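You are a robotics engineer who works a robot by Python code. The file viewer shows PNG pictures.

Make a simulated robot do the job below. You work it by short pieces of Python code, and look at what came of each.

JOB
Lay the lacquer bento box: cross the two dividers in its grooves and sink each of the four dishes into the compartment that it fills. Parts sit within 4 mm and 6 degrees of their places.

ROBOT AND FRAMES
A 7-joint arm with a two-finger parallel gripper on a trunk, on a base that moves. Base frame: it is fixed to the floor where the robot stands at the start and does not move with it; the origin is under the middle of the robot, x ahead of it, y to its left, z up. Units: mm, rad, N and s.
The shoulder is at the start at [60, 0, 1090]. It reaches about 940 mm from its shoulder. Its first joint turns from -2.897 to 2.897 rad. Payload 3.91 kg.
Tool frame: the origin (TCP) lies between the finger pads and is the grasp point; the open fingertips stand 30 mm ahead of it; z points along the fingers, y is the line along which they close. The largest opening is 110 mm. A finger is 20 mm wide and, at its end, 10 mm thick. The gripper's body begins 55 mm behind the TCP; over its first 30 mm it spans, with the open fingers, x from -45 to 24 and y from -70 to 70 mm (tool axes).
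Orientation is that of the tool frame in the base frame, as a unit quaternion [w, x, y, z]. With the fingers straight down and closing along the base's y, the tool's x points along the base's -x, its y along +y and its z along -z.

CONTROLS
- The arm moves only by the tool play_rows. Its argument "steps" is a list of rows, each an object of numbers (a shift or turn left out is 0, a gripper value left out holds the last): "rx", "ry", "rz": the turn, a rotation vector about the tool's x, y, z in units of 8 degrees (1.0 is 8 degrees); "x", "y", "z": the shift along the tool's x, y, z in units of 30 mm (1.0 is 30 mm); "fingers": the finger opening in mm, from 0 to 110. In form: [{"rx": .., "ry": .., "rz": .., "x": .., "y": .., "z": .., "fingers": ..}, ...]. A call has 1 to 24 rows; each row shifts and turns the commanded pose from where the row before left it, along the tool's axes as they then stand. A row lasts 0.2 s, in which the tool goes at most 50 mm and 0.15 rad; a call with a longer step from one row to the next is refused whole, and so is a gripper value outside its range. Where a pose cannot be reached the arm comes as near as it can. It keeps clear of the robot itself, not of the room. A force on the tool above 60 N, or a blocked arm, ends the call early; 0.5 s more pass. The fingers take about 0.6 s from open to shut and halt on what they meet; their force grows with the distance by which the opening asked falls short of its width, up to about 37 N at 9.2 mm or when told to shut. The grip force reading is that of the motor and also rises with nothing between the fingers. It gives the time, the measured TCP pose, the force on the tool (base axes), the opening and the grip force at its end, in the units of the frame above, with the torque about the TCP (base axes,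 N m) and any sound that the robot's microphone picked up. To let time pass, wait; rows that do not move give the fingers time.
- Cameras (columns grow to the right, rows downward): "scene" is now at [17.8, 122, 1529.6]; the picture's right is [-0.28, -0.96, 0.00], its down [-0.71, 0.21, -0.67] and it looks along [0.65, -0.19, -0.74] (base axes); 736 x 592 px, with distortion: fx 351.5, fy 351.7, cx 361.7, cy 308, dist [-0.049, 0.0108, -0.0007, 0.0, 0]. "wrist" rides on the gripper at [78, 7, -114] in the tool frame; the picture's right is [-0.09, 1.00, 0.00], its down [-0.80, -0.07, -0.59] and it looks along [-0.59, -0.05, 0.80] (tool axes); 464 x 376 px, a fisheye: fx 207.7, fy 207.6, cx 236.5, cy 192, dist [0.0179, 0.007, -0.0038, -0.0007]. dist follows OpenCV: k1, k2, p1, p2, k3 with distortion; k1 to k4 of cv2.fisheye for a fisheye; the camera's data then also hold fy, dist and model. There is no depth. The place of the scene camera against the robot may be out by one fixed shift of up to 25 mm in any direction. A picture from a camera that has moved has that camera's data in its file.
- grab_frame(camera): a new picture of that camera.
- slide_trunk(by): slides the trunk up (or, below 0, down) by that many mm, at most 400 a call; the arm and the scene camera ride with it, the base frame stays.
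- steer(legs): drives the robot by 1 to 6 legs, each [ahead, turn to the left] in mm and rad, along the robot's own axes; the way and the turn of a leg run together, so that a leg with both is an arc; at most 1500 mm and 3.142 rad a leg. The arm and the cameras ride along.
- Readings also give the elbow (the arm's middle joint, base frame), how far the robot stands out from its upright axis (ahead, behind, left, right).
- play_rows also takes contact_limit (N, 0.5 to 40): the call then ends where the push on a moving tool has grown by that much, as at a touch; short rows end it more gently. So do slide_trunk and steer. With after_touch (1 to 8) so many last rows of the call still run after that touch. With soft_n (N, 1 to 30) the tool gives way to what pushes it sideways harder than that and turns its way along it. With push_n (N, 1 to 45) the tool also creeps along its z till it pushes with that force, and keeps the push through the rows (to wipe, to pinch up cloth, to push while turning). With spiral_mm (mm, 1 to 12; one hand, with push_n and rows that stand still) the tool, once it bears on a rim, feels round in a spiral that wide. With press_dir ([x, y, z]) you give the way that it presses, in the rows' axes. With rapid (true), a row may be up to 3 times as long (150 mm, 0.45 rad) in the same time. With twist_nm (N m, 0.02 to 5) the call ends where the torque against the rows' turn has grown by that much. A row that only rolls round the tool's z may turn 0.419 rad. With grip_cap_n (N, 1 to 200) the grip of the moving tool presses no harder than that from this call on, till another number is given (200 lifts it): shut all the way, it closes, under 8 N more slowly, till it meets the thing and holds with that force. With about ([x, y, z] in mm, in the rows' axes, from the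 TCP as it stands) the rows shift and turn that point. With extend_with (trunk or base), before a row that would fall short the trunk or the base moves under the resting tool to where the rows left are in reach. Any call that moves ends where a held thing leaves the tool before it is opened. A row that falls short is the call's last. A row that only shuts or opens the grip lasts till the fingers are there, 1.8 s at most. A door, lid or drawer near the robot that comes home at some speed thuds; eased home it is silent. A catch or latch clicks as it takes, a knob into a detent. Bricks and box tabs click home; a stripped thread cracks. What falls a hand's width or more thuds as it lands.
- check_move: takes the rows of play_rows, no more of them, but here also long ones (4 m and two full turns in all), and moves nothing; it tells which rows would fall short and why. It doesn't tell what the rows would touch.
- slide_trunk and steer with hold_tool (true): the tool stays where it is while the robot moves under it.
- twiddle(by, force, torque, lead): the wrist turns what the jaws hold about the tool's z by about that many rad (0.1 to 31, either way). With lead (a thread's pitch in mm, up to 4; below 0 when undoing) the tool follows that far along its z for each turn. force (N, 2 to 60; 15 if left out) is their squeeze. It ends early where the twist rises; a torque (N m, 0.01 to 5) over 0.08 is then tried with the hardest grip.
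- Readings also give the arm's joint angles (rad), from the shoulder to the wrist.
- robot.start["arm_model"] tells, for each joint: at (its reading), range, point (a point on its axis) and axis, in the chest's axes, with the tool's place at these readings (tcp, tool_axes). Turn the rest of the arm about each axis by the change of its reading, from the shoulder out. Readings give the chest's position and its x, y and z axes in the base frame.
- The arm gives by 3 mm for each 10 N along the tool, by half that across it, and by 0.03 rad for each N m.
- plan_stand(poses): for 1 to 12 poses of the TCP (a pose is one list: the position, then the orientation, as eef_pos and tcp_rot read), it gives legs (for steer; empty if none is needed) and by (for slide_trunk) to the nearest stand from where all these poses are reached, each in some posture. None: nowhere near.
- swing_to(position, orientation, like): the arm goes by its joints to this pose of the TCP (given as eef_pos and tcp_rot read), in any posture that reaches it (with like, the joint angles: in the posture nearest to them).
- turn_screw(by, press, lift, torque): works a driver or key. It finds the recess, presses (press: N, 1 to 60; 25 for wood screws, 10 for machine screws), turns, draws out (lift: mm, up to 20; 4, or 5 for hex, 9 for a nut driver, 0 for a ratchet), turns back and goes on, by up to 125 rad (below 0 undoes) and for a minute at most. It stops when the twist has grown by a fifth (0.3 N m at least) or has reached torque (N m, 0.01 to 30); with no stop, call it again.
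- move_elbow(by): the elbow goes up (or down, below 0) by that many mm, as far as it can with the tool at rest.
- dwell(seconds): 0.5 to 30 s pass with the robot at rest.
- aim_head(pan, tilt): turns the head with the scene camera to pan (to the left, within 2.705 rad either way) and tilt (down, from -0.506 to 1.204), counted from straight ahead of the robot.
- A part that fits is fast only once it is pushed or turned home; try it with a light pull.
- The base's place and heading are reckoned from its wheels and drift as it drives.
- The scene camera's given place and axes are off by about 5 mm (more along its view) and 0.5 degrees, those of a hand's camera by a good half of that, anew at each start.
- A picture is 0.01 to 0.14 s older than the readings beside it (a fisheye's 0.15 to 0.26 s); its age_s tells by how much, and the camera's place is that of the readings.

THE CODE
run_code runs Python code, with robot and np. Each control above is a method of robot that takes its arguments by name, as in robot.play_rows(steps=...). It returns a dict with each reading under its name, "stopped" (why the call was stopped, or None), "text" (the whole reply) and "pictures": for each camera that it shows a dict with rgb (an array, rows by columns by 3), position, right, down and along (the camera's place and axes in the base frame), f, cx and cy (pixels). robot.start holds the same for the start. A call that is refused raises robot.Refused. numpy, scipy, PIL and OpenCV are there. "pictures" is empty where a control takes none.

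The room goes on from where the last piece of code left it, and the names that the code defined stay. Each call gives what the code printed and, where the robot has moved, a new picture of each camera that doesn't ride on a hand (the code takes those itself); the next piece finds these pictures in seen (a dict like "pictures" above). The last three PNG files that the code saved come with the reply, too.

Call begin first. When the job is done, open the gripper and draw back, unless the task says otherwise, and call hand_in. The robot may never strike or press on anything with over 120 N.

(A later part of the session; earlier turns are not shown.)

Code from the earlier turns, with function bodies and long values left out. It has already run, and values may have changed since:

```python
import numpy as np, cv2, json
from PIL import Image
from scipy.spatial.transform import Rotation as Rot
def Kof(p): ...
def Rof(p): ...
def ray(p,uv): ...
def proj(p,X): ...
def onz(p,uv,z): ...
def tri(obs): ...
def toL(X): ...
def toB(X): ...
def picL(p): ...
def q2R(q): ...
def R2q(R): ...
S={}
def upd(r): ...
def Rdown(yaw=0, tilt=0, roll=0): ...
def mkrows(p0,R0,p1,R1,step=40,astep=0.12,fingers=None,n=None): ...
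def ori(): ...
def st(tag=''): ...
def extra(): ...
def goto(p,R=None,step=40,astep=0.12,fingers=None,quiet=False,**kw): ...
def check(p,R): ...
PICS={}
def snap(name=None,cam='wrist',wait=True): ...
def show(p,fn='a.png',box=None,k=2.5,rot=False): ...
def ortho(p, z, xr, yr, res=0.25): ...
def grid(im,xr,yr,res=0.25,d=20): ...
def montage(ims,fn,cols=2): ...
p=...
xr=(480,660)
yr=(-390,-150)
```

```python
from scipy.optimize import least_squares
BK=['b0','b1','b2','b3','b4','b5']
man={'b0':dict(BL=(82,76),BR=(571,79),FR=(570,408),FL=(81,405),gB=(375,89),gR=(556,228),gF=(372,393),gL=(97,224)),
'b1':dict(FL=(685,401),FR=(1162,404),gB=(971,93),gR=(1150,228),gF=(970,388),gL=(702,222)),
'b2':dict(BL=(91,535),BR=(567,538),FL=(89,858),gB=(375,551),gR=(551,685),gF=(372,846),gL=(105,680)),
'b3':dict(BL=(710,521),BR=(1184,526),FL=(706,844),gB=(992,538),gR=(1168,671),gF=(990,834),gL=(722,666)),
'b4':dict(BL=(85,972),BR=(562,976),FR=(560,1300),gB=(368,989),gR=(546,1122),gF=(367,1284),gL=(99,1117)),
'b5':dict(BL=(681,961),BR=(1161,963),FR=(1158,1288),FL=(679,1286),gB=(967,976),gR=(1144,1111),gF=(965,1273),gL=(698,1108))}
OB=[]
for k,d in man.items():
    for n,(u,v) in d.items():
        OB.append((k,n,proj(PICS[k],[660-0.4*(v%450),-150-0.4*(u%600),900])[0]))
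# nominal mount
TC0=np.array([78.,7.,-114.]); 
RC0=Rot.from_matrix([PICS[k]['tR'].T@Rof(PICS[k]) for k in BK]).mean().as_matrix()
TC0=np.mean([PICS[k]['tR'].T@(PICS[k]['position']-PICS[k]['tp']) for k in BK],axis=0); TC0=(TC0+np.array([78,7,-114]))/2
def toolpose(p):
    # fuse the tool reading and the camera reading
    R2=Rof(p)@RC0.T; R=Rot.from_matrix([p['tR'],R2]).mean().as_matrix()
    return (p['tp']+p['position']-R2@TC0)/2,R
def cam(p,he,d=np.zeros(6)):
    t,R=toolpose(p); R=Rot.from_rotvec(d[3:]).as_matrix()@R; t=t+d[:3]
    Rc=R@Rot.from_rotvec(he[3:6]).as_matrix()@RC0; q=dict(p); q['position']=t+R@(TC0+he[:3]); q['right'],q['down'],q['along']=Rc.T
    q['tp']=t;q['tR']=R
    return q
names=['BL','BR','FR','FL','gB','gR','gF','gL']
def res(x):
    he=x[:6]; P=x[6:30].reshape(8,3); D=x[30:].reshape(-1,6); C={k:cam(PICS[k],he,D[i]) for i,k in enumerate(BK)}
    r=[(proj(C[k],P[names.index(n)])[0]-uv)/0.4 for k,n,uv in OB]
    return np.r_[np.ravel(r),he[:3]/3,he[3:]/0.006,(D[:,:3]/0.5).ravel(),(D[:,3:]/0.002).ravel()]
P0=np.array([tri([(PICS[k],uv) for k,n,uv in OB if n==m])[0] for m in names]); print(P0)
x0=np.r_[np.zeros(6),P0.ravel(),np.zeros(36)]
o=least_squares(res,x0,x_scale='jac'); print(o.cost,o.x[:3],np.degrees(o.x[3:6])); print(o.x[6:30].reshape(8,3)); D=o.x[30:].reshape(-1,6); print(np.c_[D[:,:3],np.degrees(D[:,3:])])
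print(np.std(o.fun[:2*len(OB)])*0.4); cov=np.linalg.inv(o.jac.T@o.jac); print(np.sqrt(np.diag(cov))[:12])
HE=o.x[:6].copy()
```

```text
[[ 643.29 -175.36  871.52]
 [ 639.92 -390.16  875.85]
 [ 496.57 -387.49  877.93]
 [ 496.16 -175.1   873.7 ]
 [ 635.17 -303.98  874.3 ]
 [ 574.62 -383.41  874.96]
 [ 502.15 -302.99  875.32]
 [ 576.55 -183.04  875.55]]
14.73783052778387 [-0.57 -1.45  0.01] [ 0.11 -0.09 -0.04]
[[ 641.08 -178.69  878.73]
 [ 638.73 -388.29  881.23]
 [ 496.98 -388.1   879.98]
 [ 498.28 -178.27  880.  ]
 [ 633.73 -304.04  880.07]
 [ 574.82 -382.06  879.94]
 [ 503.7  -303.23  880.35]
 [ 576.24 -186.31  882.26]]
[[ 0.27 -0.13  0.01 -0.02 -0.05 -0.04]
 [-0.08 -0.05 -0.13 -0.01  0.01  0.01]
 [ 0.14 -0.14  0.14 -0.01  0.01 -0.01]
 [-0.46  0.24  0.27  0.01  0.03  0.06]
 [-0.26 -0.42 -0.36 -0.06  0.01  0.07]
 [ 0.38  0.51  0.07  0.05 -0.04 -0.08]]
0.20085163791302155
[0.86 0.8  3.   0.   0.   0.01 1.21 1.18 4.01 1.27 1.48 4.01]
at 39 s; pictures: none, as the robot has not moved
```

```python
goto([590,-283,1000],Rdown(0)); 
goto([600,-283,975],Rdown(0,25)); snap('b6')
goto([560,-283,990],Rdown(0,-20)); snap('b7')
goto([605,-255,985],Rdown(0,0,25)); snap('b8')
goto([605,-310,985],Rdown(0,0,-25)); snap('b9')
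goto([600,-283,1000],Rdown(0))
xr=(480,660);yr=(-400,-160)
montage([grid(ortho(cam(PICS[k],HE),880,xr,yr,0.4),xr,yr,0.4) for k in ['b6','b7','b8','b9']],'a.png')
```

```text
goto p [ 591.   -281.39 1001.6 ] ypr [ 0.07 -0.02 -0.11] F [-1.05  0.61 -0.7 ] T [-0.03  0.02 -0.03] w 110.1 gf 0.0 stop None t 42.0
   >> joints allow a turn about the tool's z of: [3.142, -3.142]
goto p [ 599.62 -284.02  974.8 ] ypr [-0.01 25.26  0.06] F [-0.27 -0.43 -1.  ] T [ 0.06 -0.   -0.02] w 110.1 gf 0.1 stop None t 43.3
   >> joints allow a turn about the tool's z of: [3.142, -2.967]
goto p [ 560.5  -283.39  989.2 ] ypr [  0.36 -20.13   0.13] F [ 0.36 -0.46  0.8 ] T [-0.01 -0.03  0.03] w 110.1 gf 0.2 stop None t 45.6
   >> joints allow a turn about the tool's z of: [3.316, -3.316]
goto p [ 604.26 -255.19  985.7 ] ypr [ 0.04  0.27 25.09] F [ 0.13 -1.33 -0.1 ] T [-0.04 -0.04  0.01] w 110.1 gf 0.0 stop None t 47.5
   >> joints allow a turn about the tool's z of: [2.618, -3.491]
goto p [ 603.54 -309.47  985.7 ] ypr [ -0.06  -0.34 -24.96] F [-0.56  0.21 -0.2 ] T [-0.06 -0.04  0.05] w 110.1 gf 0.0 stop None t 50.1
   >> joints allow a turn about the tool's z of: [3.491, -2.967]
goto p [ 600.55 -283.84 1000.2 ] ypr [0.05 0.13 0.09] F [-0.23  0.52  0.3 ] T [-0.02  0.01  0.02] w 110.1 gf 0.0 stop None t 51.8
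   >> joints allow a turn about the tool's z of: [3.142, -3.142]
at 52 s; pictures: scene, a.png
```

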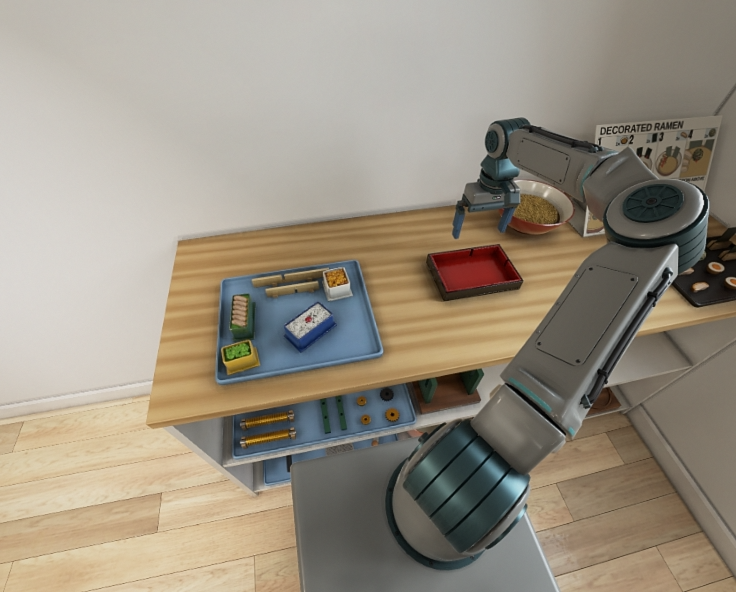

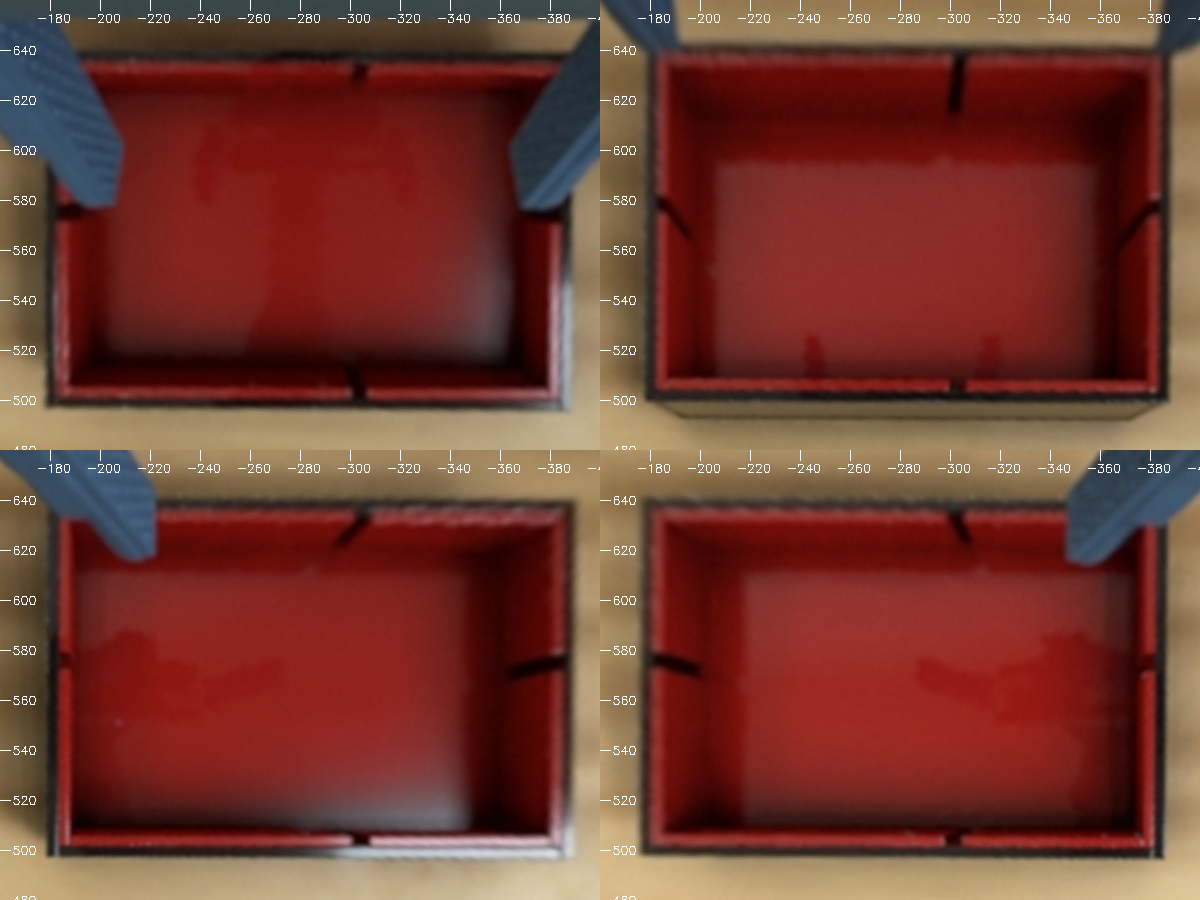

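```python
man2={'b6':dict(FL=(47,407),gB=(361,70),gF=(358,393),gL=(66,211)),
'b7':dict(FL=(647,400),FR=(1168,403),gB=(959,60),gR=(1152,207),gF=(957,387),gL=(663,203)),
'b8':dict(BR=(573,501),FL=(48,856),gB=(364,516),gR=(558,662),gF=(361,840),gL=(65,660)),
'b9':dict(BL=(641,498),FL=(642,856),FR=(1164,859),gB=(955,516),gR=(1148,663),gF=(953,838),gL=(657,659))}
for k,d in man2.items():
    for n,(u,v) in d.items():
        OB.append((k,n,proj(cam(PICS[k],HE),[660-0.4*(v%450),-160-0.4*(u%600),880])[0]))
BK=BK+list(man2)
x0=np.r_[o.x,np.zeros(24)]
o=least_squares(res,x0,x_scale='jac'); print(o.cost,o.x[:3],np.degrees(o.x[3:6])); print(o.x[6:30].reshape(8,3)); D=o.x[30:].reshape(-1,6); print(np.c_[D[:,:3],np.degrees(D[:,3:])])
print(np.std(o.fun[:2*len(OB)])*0.4); cov=np.linalg.inv(o.jac.T@o.jac); print(np.sqrt(np.diag(cov))[:12])
HE=o.x[:6].copy(); BOXP=dict(zip(names,o.x[6:30].reshape(8,3)))
goto([580,-100,1040],Rdown(0)); goto([580,170,1040],Rdown(0)); p=snap('t0'); print(S['r']['joint angles'],S['r']['elbow']); show(p,rot=True)
```

```text
32.94751647092898 [-0.97 -1.31 -2.42] [ 0.18 -0.03 -0.17]
[[ 640.12 -179.11  883.02]
 [ 638.93 -387.62  884.02]
 [ 497.51 -387.06  884.23]
 [ 498.24 -178.77  882.81]
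 [ 633.06 -303.56  884.24]
 [ 574.87 -380.6   884.65]
 [ 504.23 -303.13  883.34]
 [ 576.21 -186.06  884.04]]
[[ 0.32  0.02 -0.23  0.02 -0.06 -0.03]
 [-0.09  0.06 -0.31  0.   -0.01  0.03]
 [ 0.14 -0.21 -0.01  0.    0.01  0.02]
 [-0.5   0.41 -0.    0.04  0.02  0.08]
 [-0.16 -0.26 -0.41 -0.04 -0.01  0.07]
 [ 0.4   0.57  0.03  0.04 -0.04 -0.1 ]
 [ 0.    0.3   0.34  0.04  0.01  0.04]
 [-0.44 -0.14  0.48 -0.02  0.07  0.01]
 [ 0.23 -0.39 -0.01 -0.04 -0.03 -0.09]
 [ 0.09 -0.36  0.14 -0.05  0.02 -0.01]]
0.24669066976743542
[0.68 0.68 1.44 0.   0.   0.   0.95 0.95 1.43 1.02 1.17 1.54]
goto p [ 579.27 -100.75 1039.4 ] ypr [0.05 0.13 0.09] F [-0.24 -0.34 -1.  ] T [ 0.02 -0.01  0.01] w 110.1 gf 0.1 stop None t 53.2
   >> joints allow a turn about the tool's z of: [2.793, -3.665]
goto p [ 580.82  172.29 1042.2 ] ypr [0.05 0.13 0.09] F [ 1.03 -0.39  1.3 ] T [0.01 0.03 0.01] w 110.1 gf 0.1 stop None t 55.0
   >> joints allow a turn about the tool's z of: [2.094, -4.189]
[-2.737, -0.89, -1.93, 1.573, -0.857, 1.292, 0.935] [608.4, -145.7, 1321.3]
at 55 s; pictures: scene, a.png
```

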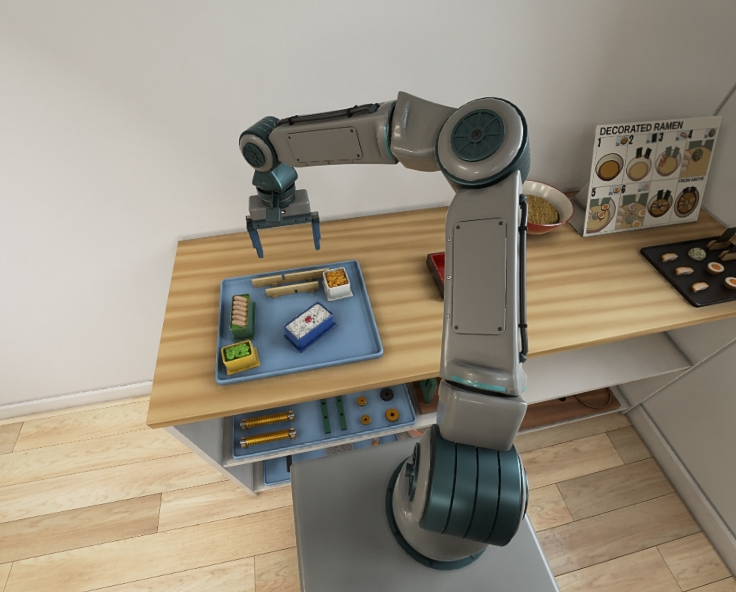

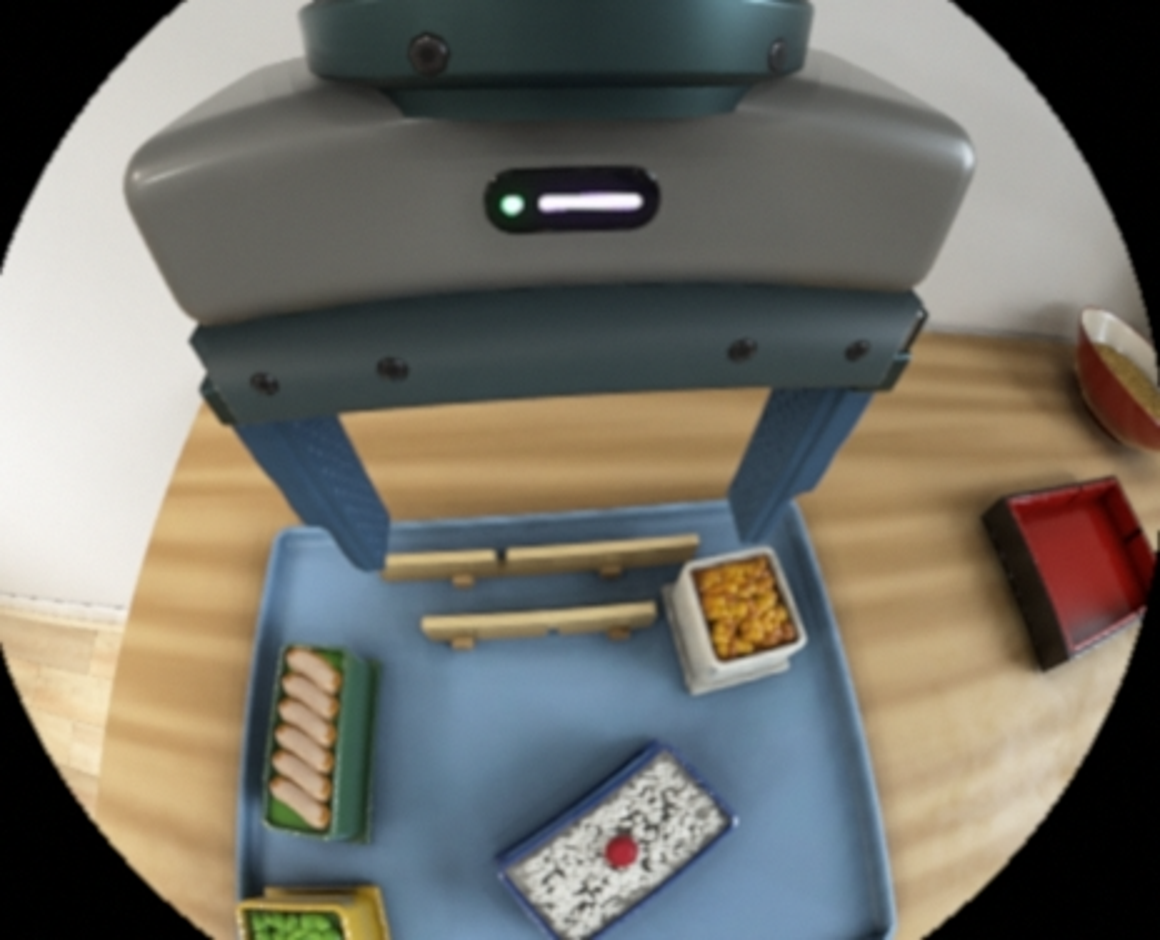

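```python
goto([650,185,990],Rdown(0),quiet=True); snap('t1'); print(S['p'],S['r']['joint angles'])
goto([600,185,985],Rdown(0,-25),quiet=True); snap('t2'); print(S['p'],S['r']['joint angles'])
goto([625,150,990],Rdown(-90),quiet=True); snap('t3'); print(S['p'],S['r']['joint angles'])
goto([510,200,1000],Rdown(-90),quiet=True); snap('t4'); print(S['p'],S['r']['joint angles'])
goto([520,230,1000],Rdown(0),quiet=True); snap('t5'); print(S['p'],S['r']['joint angles'])
goto([540,200,1000],Rdown(90),quiet=True); snap('t6'); print(S['p'],S['r']['joint angles'])
montage([cv2.resize(PICS[k]['rgb'][::-1,::-1][140:],None,fx=1.7,fy=1.7,interpolation=cv2.INTER_CUBIC) for k in('t1','t2','t3','t4','t5','t6')],'a.png')
```

```text
[649.75 186.75 990.  ] [-2.862, -1.101, -1.958, 1.314, -1.007, 1.349, 0.887]
[600.72 182.7  984.  ] [-2.731, -0.866, -2.002, 1.866, -1.41, 0.918, 1.393]
[625.34 150.35 991.9 ] [-2.789, -0.976, -2.061, 1.464, -0.883, 1.239, 2.407]
[509.98 198.13 999.1 ] [-2.756, -0.815, -1.974, 1.836, -0.85, 1.098, 2.677]
[ 520.13  231.6  1000.8 ] [-2.773, -1.047, -1.758, 1.747, -1.072, 1.323, 1.271]
[539.45 200.52 997.4 ] [-2.691, -1.197, -1.625, 1.735, -1.21, 1.459, -0.318]
at 71 s; pictures: scene, a.png
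```

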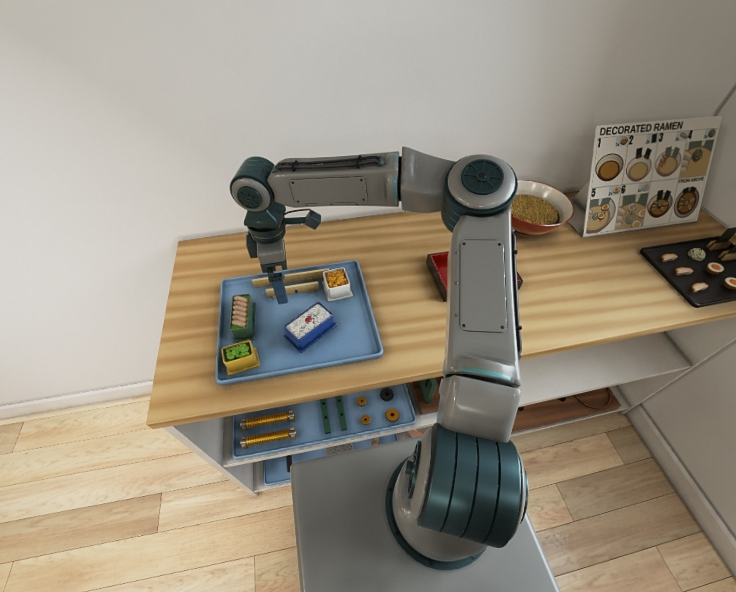

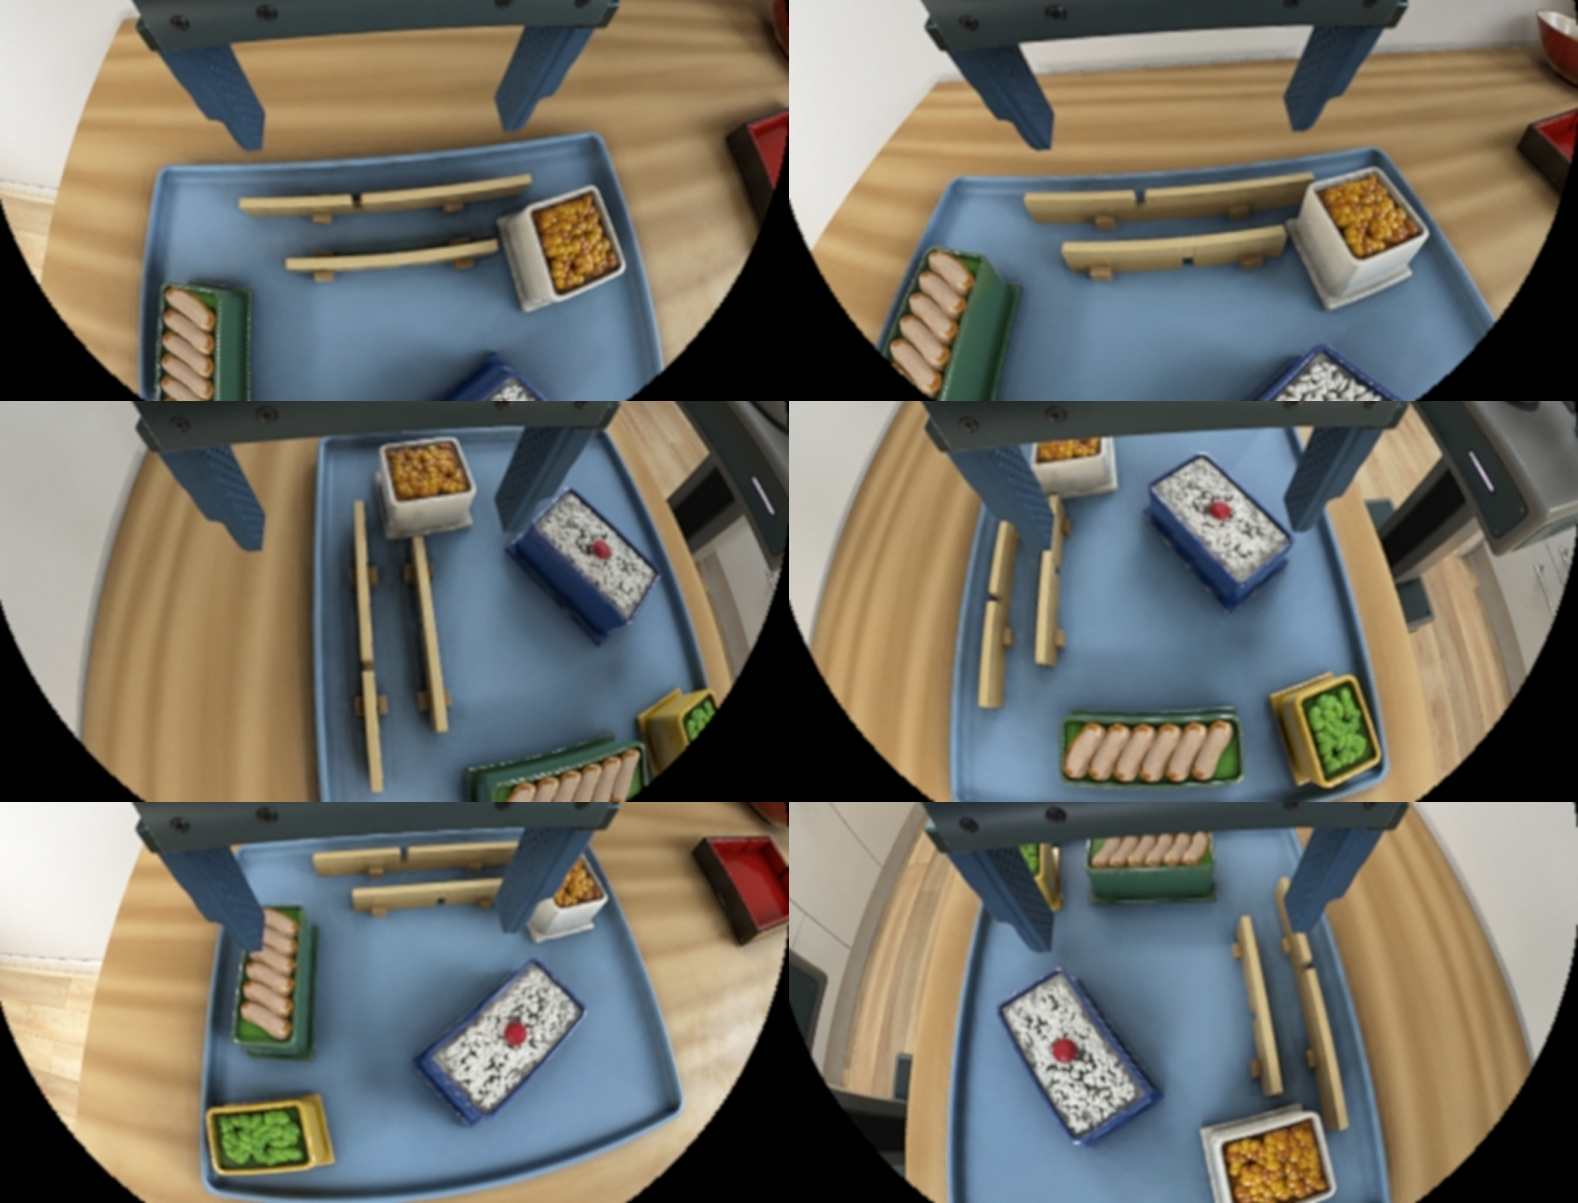

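```python
def C(k): return cam(PICS[k],HE)
TK=['t1','t2','t3','t4','t5','t6']
def mp(u,v):
    i=int(v//401)*2+int(u//789); uu=(u%789+0.5)/1.7-0.5; vv=(v%401+0.5)/1.7-0.5+140
    return C(TK[i]),(463-uu,375-vv)
def T(n,*pts):
    X,e=tri([mp(*q) for q in pts]); print(n,X,np.abs(e).max()); return X
T('longL',(240,202),(1025,197),(377,791),(985,706),(314,856),(1283,878))
T('longR',(530,178),(1313,176),(358,502),(1342,1128))
T('longN',(356,197),(1139,192),(367,667),(993,598),(403,849),(1312,963))
T('shortL',(286,263),(1063,246),(442,731),(1042,664),(353,892),(1245,916))
T('shortR',(497,245),(1285,230),(419,538),(1054,496),(1275,1094))
T('ume',(602,549),(1220,509),(515,1034),(1064,1050))
T('blue1',(571,488),(1202,453),(586,1012),(1083,1143))
T('blue2',(659,577),(1294,541),(478,1121),(999,1004))
T('green1',(1062,714),(304,907),(1214,866))
T('white1',(597,186),(1371,168),(380,441))
T('white2',(625,273),(1427,231),(460,437),(606,902))
```

```text
longL [638.43 282.02 884.56] 0.8
longR [638.16  86.26 882.87] 0.6
longN [639.26 204.71 885.3 ] 1.5
shortL [598.5  249.51 884.58] 0.9
shortR [597.26 120.01 884.5 ] 0.8
ume [472.71 155.15 906.45] 0.8
blue1 [478.43 100.61 902.95] 4.6
blue2 [425.17 184.61 902.49] 1.9
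green1 [577.53 282.86 904.33] 1.1
white1 [618.32  51.06 904.64] 3.6
white2 [557.21  50.22 907.55] 1.3
at 71 s; pictures: none, as the robot has not moved
```

```python
xr=(575,665);yr=(70,300)
montage([grid(ortho(C(k),884.5,xr,yr,0.3),xr,yr,0.3,10) for k in ['t0','t1','t2','t3','t4','t6']],'a.png')
def orthoV(p,o,a,b,ar,br,res=0.2):
    A,B=np.meshgrid(np.arange(ar[0],ar[1],res),np.arange(br[1],br[0],-res))
    P=np.array(o,float)+A.reshape(-1,1)*np.array(a,float)+B.reshape(-1,1)*np.array(b,float)
    uv=proj(p,P).astype(np.float32)
    return cv2.remap(p['rgb'],uv[:,0].reshape(A.shape),uv[:,1].reshape(A.shape),cv2.INTER_CUBIC)
ims=[]
for k in('t2','t5'):
  for x in(635.7,595.5):
    im=orthoV(C(k),[x,0,0],[0,-1,0],[0,0,1],(-300,-70),(840,900),0.2)
    for z in range(845,900,5): v=int((900-z)/0.2); cv2.line(im,(0,v),(15,v),(255,255,255),1); cv2.putText(im,str(z),(18,v+4),0,0.4,(255,255,255),1)
    for y in range(80,300,10): u=int((300-y)/0.2); cv2.line(im,(u,0),(u,10),(255,255,255),1); cv2.putText(im,str(y),(u-12,22),0,0.4,(255,255,255),1)
    ims.append(im)
montage(ims,'b.png',1)
```

```text
at 71 s; pictures: a.png, b.png
```

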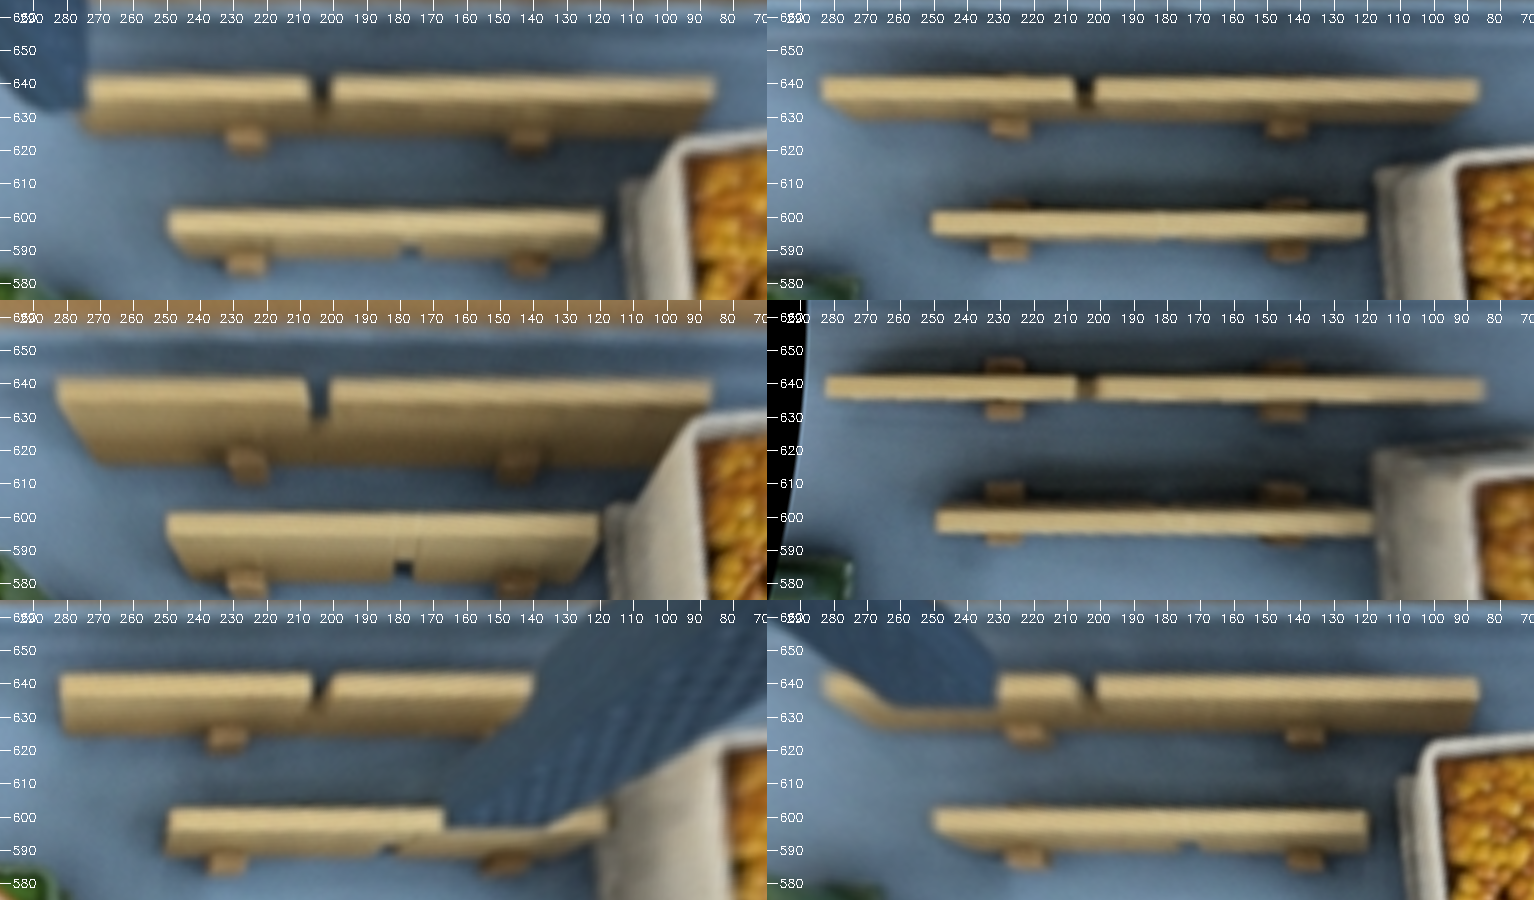

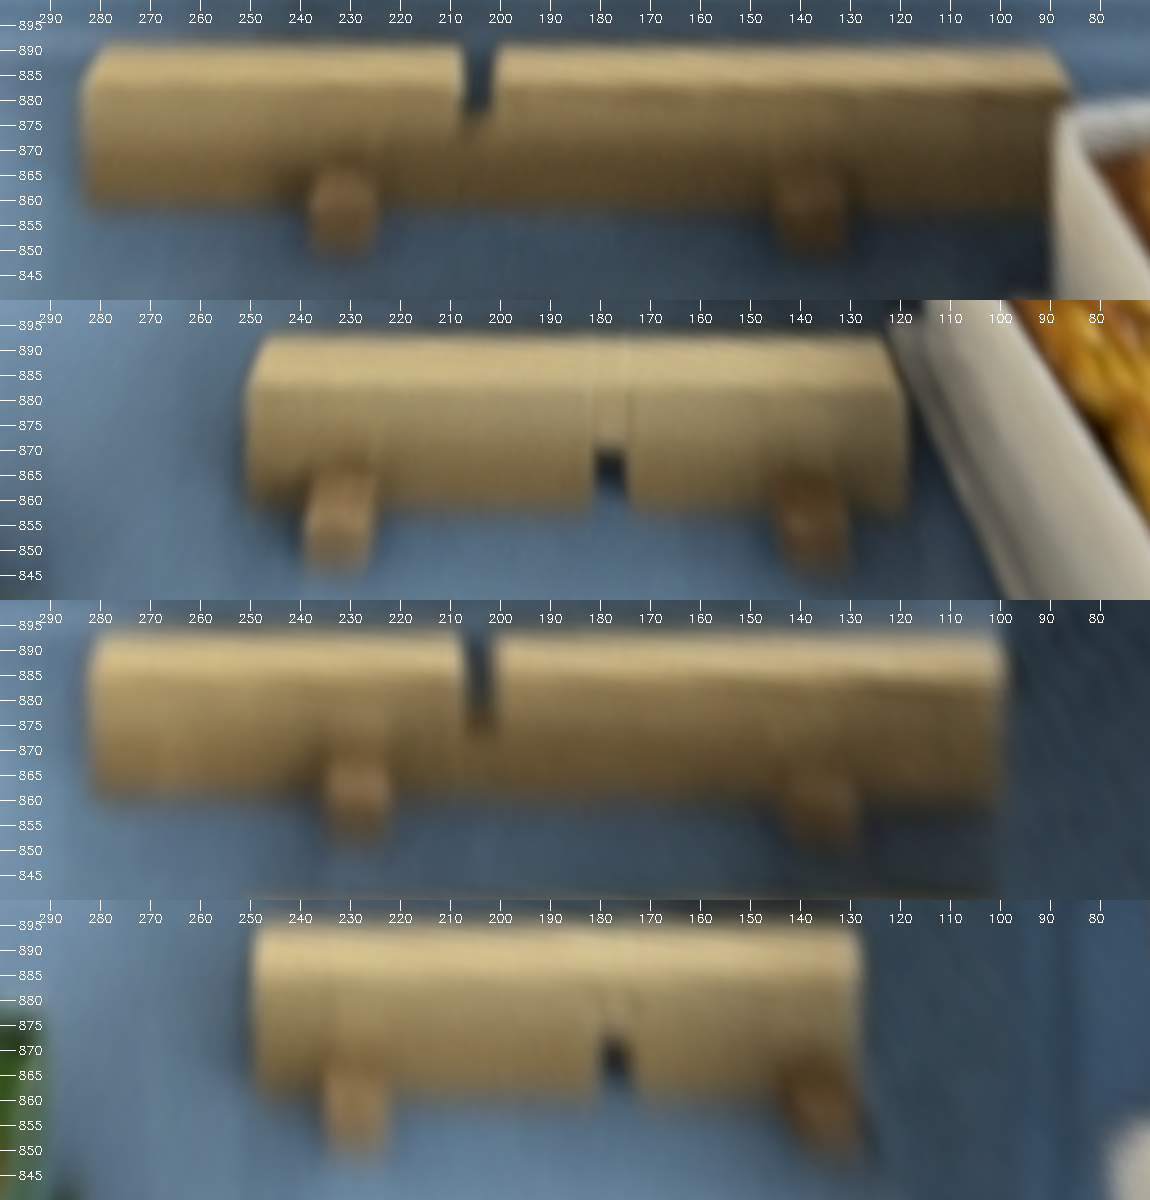

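```python
def fingers(w,n=1,**kw):
    r=upd(robot.play_rows(steps=[dict(fingers=float(w))]*n,**kw)); return r
def toolcam(p):
    q=dict(p); Rc=Rot.from_rotvec(HE[3:6]).as_matrix()@RC0; q['position']=TC0+HE[:3]; q['right'],q['down'],q['along']=Rc.T; return q
def draw(p,segs,box,k=6,col=(255,0,0),rot=True):
    im=cv2.resize(p['rgb'][box[1]:box[3],box[0]:box[2]],None,fx=k,fy=k,interpolation=cv2.INTER_CUBIC)
    for s in segs:
        a,b=np.array(s[0],float),np.array(s[1],float); c=s[2] if len(s)>2 else col
        uv=(proj(p,a+np.linspace(0,1,20)[:,None]*(b-a))-box[:2]+0.5)*k-0.5
        cv2.polylines(im,[np.round(uv*16).astype(np.int32)],False,c,1,cv2.LINE_AA,4)
    return im[::-1,::-1].copy() if rot else im
def fsegs(w):
    s=[]
    for g in(-1,1):
        y=g*w/2; y2=g*(w/2+10)
        s+=[([10,y,-30],[10,y,30]),([-10,y,-30],[-10,y,30]),([10,y,30],[-10,y,30]),([10,y,30],[10,y2,30]),([10,y2,30],[10,y2,0]),([10,y,0],[-10,y,0])]
    return s
goto([600,184,1000],Rdown(0),quiet=True)
pa=snap('f110')
fingers(26); pb=snap('f26'); st()
fingers(0); pc=snap('f0'); st()
montage([draw(toolcam(pa),fsegs(110),(110,130,390,230),4),draw(toolcam(pb),fsegs(pb['w']),(170,130,310,230),8)],'a.png',1)
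Image.fromarray(draw(toolcam(pc),[],(170,130,310,230),8)).save('b.png')
fingers(26)
```

```text
p [ 600.76  183.65 1001.3 ] ypr [-0.07 -0.05  0.36] F [-0.01 -0.32 -0.4 ] T [ 0.03 -0.01  0.01] w 26.0 gf 0.1 stop None t 76.4
 p [ 600.83  183.84 1001.2 ] ypr [-0.07 -0.05  0.36] F [ 0.37 -0.14 -0.2 ] T [ 0.03  0.02 -0.01] w 0.0 gf 26.3 stop None t 77.5
at 78 s; pictures: scene, a.png, b.png
```

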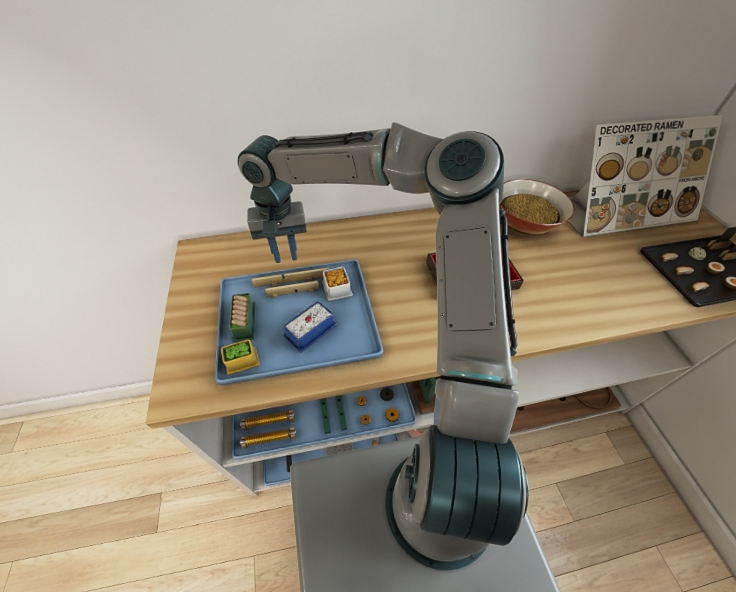

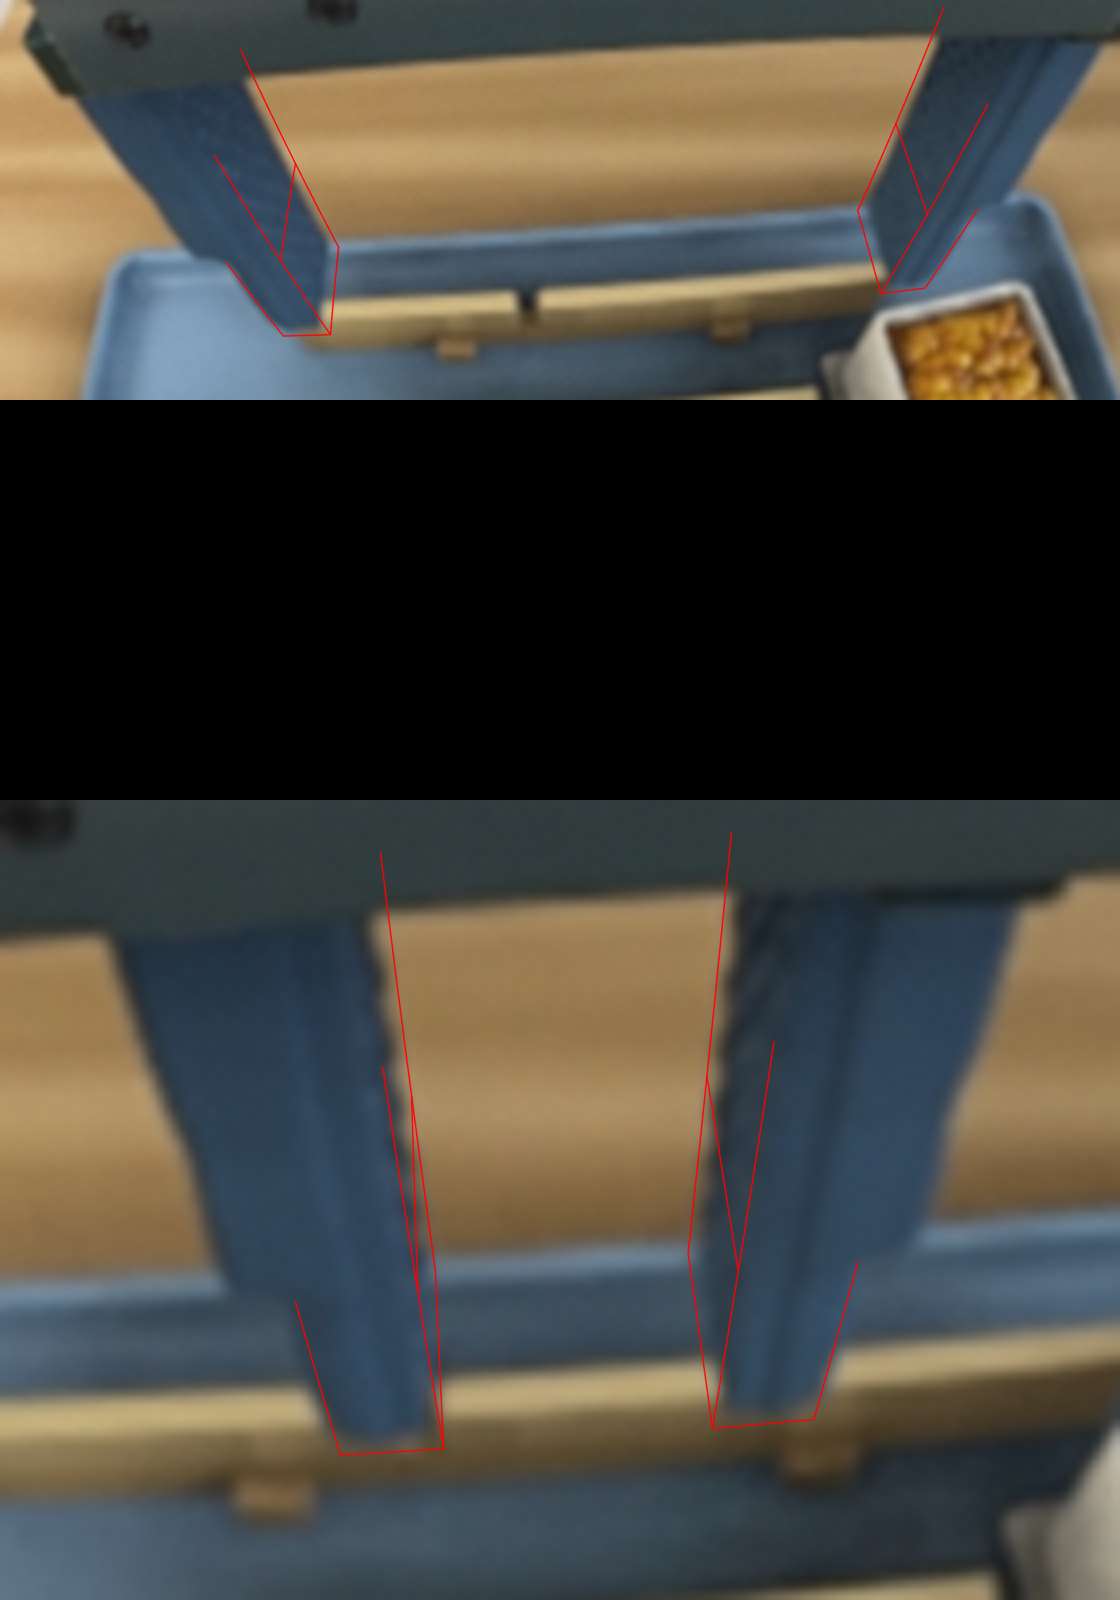

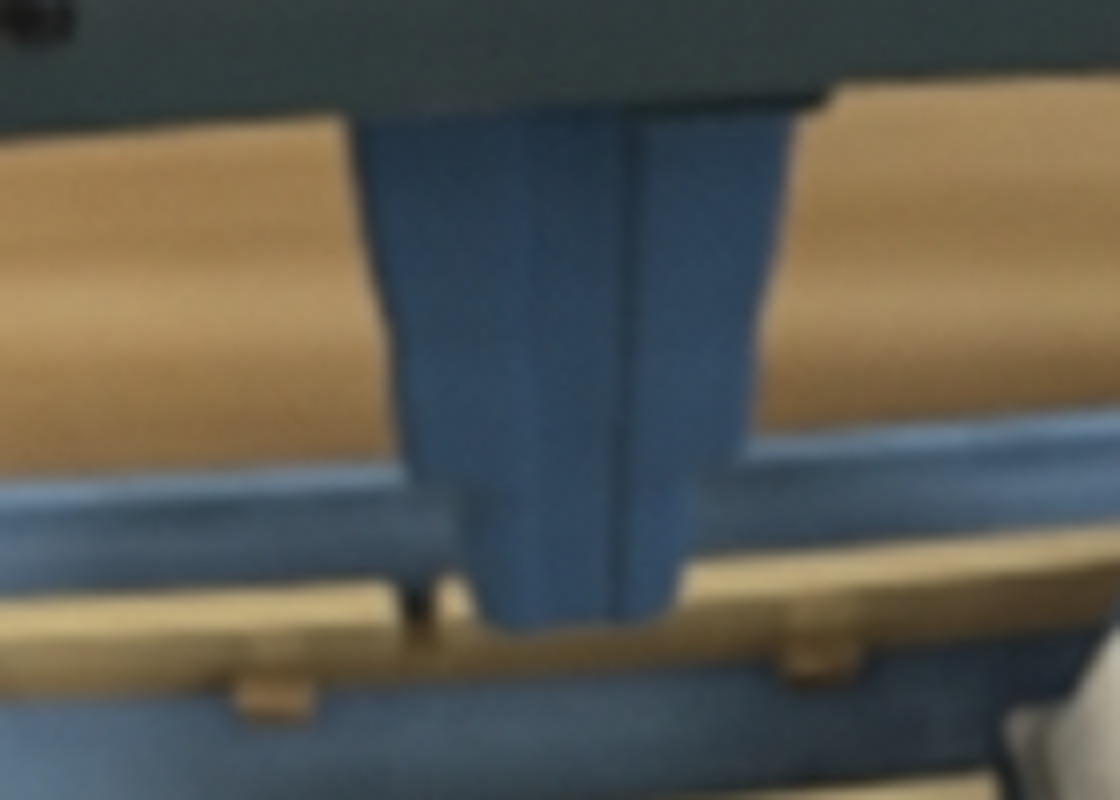

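```python
def settle(p,R,tol=0.4,atol=0.15,n=4):
    for i in range(n):
        e=np.linalg.norm(S['p']-np.array(p)); a=np.degrees(np.linalg.norm(Rot.from_matrix(S['R'].T@R).as_rotvec()))
        if e<tol and a<atol: break
        r=goto(p,R,quiet=True); st(' settle')
        if r['stopped']: break
goto([638.6,184.3,970],Rdown(-90))
goto([638.6,184.3,925],Rdown(-90),step=25)
settle([638.6,184.3,925],Rdown(-90))
p=snap('l0'); print(S['r']['joint angles'], toolpose(p)[0])
xr=(575,675);yr=(70,300)
Image.fromarray(grid(ortho(C('l0'),884.5,xr,yr,0.2),xr,yr,0.2,10)).save('a.png'); show(p,'b.png',rot=True,k=2)
```

```text
goto p [639.01 184.95 969.9 ] ypr [-89.86   0.25   0.04] F [-0.14  0.48  0.7 ] T [-0.   -0.04  0.  ] w 25.9 gf 0.1 stop None t 81.3
   >> joints allow a turn about the tool's z of: [0.524, -5.585]
goto p [637.34 184.2  925.9 ] ypr [-89.77   0.25   0.04] F [-0.47  0.18 -0.8 ] T [-0.   -0.04  0.01] w 25.9 gf 0.0 stop None t 82.2
   >> joints allow a turn about the tool's z of: [0.349, -5.585]
 settle p [640.62 182.42 922.7 ] ypr [-90.28  -0.32   0.06] F [-1.11 -0.11  0.  ] T [-0.01  0.07  0.02] w 25.9 gf 0.1 stop None t 82.7
 settle p [637.35 186.76 925.4 ] ypr [-90.28  -0.32   0.06] F [ 0.49  0.45 -0.4 ] T [ 0.03 -0.01  0.02] w 25.9 gf 0.1 stop None t 83.3
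 settle p [639.01 183.24 925.9 ] ypr [-89.61   0.32  -0.06] F [ 0.98  0.05 -0.6 ] T [0.01 0.01 0.  ] w 25.9 gf 0.0 stop None t 83.8
 settle p [638.17 185.27 924.6 ] ypr [-90.34   0.32  -0.06] F [ 1.03 -0.39  0.5 ] T [-0.01  0.01 -0.01] w 25.9 gf 0.0 stop None t 84.4
[-2.857, -1.162, -2.021, 1.403, -1.063, 1.232, 2.513] [638.11 184.86 924.14]
at 85 s; pictures: scene, a.png, b.png
```

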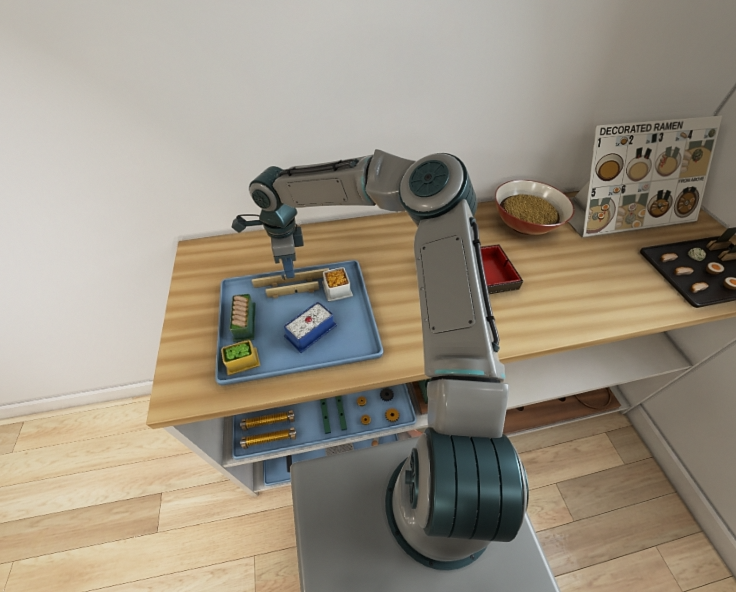

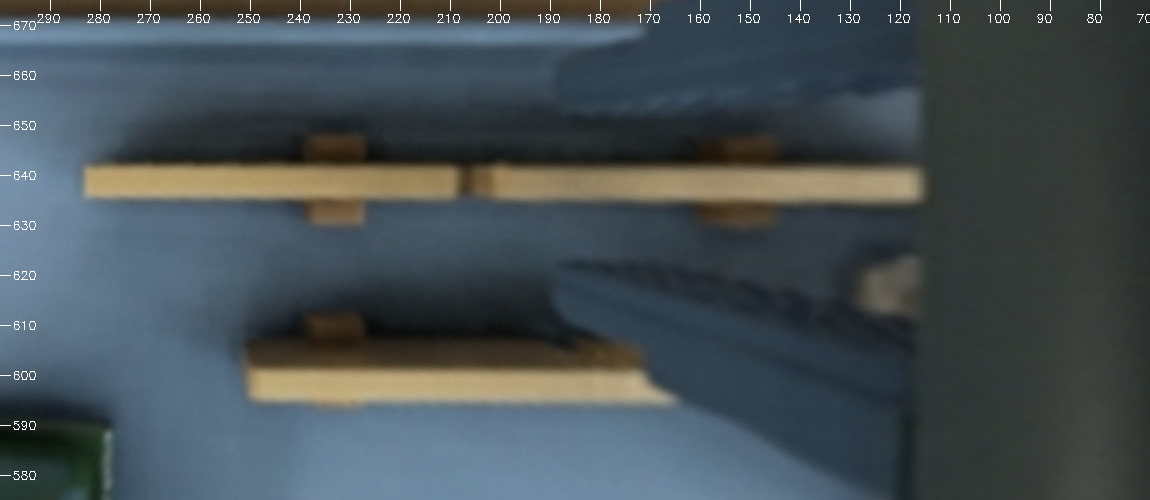

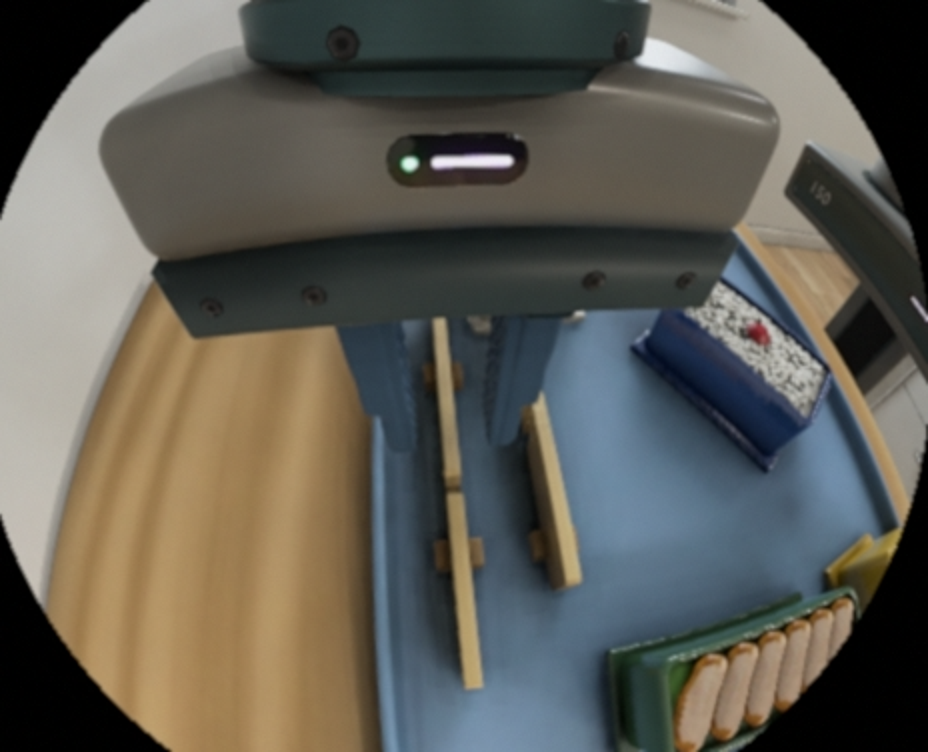

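```python
def rel(d=(0,0,0),rv=(0,0,0),n=1,fingers=None,**kw):
    # d in table frame mm, rv in table frame deg
    R1=Rot.from_rotvec(np.radians(rv)).as_matrix()@S['R']
    return upd(robot.play_rows(steps=mkrows(np.zeros(3),S['R'],np.array(d,float),R1,fingers=fingers,n=n),**kw))
ref=C('l0')
def vo(p,ref,z,xr,yr,res=0.4):
    q=dict(ref); q['rgb']=p['rgb']
    A=cv2.cvtColor(ortho(ref,z,xr,yr,res),cv2.COLOR_RGB2GRAY).astype(np.float32); B=cv2.cvtColor(ortho(q,z,xr,yr,res),cv2.COLOR_RGB2GRAY).astype(np.float32)
    M=np.eye(2,3,dtype=np.float32); cc,M=cv2.findTransformECC(A,B,M,cv2.MOTION_EUCLIDEAN,(3,100,1e-6),None,3)
    c=np.array([A.shape[1]/2,A.shape[0]/2]); d=M[:,:2]@c+M[:,2]-c
    return np.array([d[1]*res,d[0]*res,np.degrees(np.arctan2(M[1,0],M[0,0]))])
p0=S['p'].copy(); cum=np.zeros(3)
for d in [(0,0,0),(0,0,0),(1,0,0),(1,0,0),(-0.5,0,0),(-0.5,0,0),(0,1,0),(0,-1,0),(0,0,3),(0,0,-3),(-0.5,0,0),(0,0,0)]:
    rel(d); cum+=d; p=snap(); print(cum,'read',S['p']-p0,ori(),'fused',toolpose(p)[0]-ref['tp'],'vis',vo(p,ref,884,(585,655),(200,290)))
```

```text
[0. 0. 0.] read [0. 0. 0.] [-90.34   0.32  -0.06] fused [ 0. -0.  0.] vis [ 0.01 -0.08  0.01]
[0. 0. 0.] read [0. 0. 0.] [-90.34   0.32  -0.06] fused [ 0. -0.  0.] vis [ 0.01 -0.08  0.02]
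[1. 0. 0.] read [ 2.39  0.38 -0.7 ] [-90.34   0.32  -0.06] fused [ 1.53 -0.24 -0.26] vis [ 1.06 -0.24  0.05]
[2. 0. 0.] read [ 3.4   0.21 -0.1 ] [-90.34   0.32  -0.06] fused [ 2.8  -0.23  0.48] vis [ 2.15 -0.31  0.05]
[1.5 0.  0. ] read [ 3.4   0.21 -0.1 ] [-90.34   0.32  -0.06] fused [ 2.8  -0.24  0.48] vis [ 2.27 -0.29 -0.04]
[1. 0. 0.] read [ 0.3  -0.33  1.1 ] [-90.34   0.32  -0.06] fused [ 0.93 -0.09  0.94] vis [ 1.39 -0.07 -0.03]
[1. 1. 0.] read [2.39 0.38 0.9 ] [-90.34   0.32  -0.06] fused [2.   1.14 1.21] vis [1.74 1.04 0.02]
[1. 0. 0.] read [1.92 0.55 0.2 ] [-90.34   0.32  -0.06] fused [1.93 0.68 0.99] vis [1.58 0.08 0.04]
[1. 0. 3.] read [2.83 0.42 2.9 ] [-90.34   0.32  -0.06] fused [1.95 0.24 2.95] vis [ 1.38 -0.01 -0.4 ]
[1. 0. 0.] read [ 0.96 -0.58  0.2 ] [-90.34   0.32  -0.06] fused [ 0.79 -0.19  0.65] vis [ 0.7   0.19 -0.04]
[0.5 0.  0. ] read [ 0.96 -0.58  0.3 ] [-90.34   0.32  -0.06] fused [ 0.79 -0.19  0.75] vis [ 0.7   0.19 -0.05]
[0.5 0.  0. ] read [ 0.96 -0.58  0.2 ] [-90.34   0.32  -0.06] fused [ 0.79 -0.19  0.65] vis [ 0.7   0.17 -0.04]
at 96 s; pictures: scene
```

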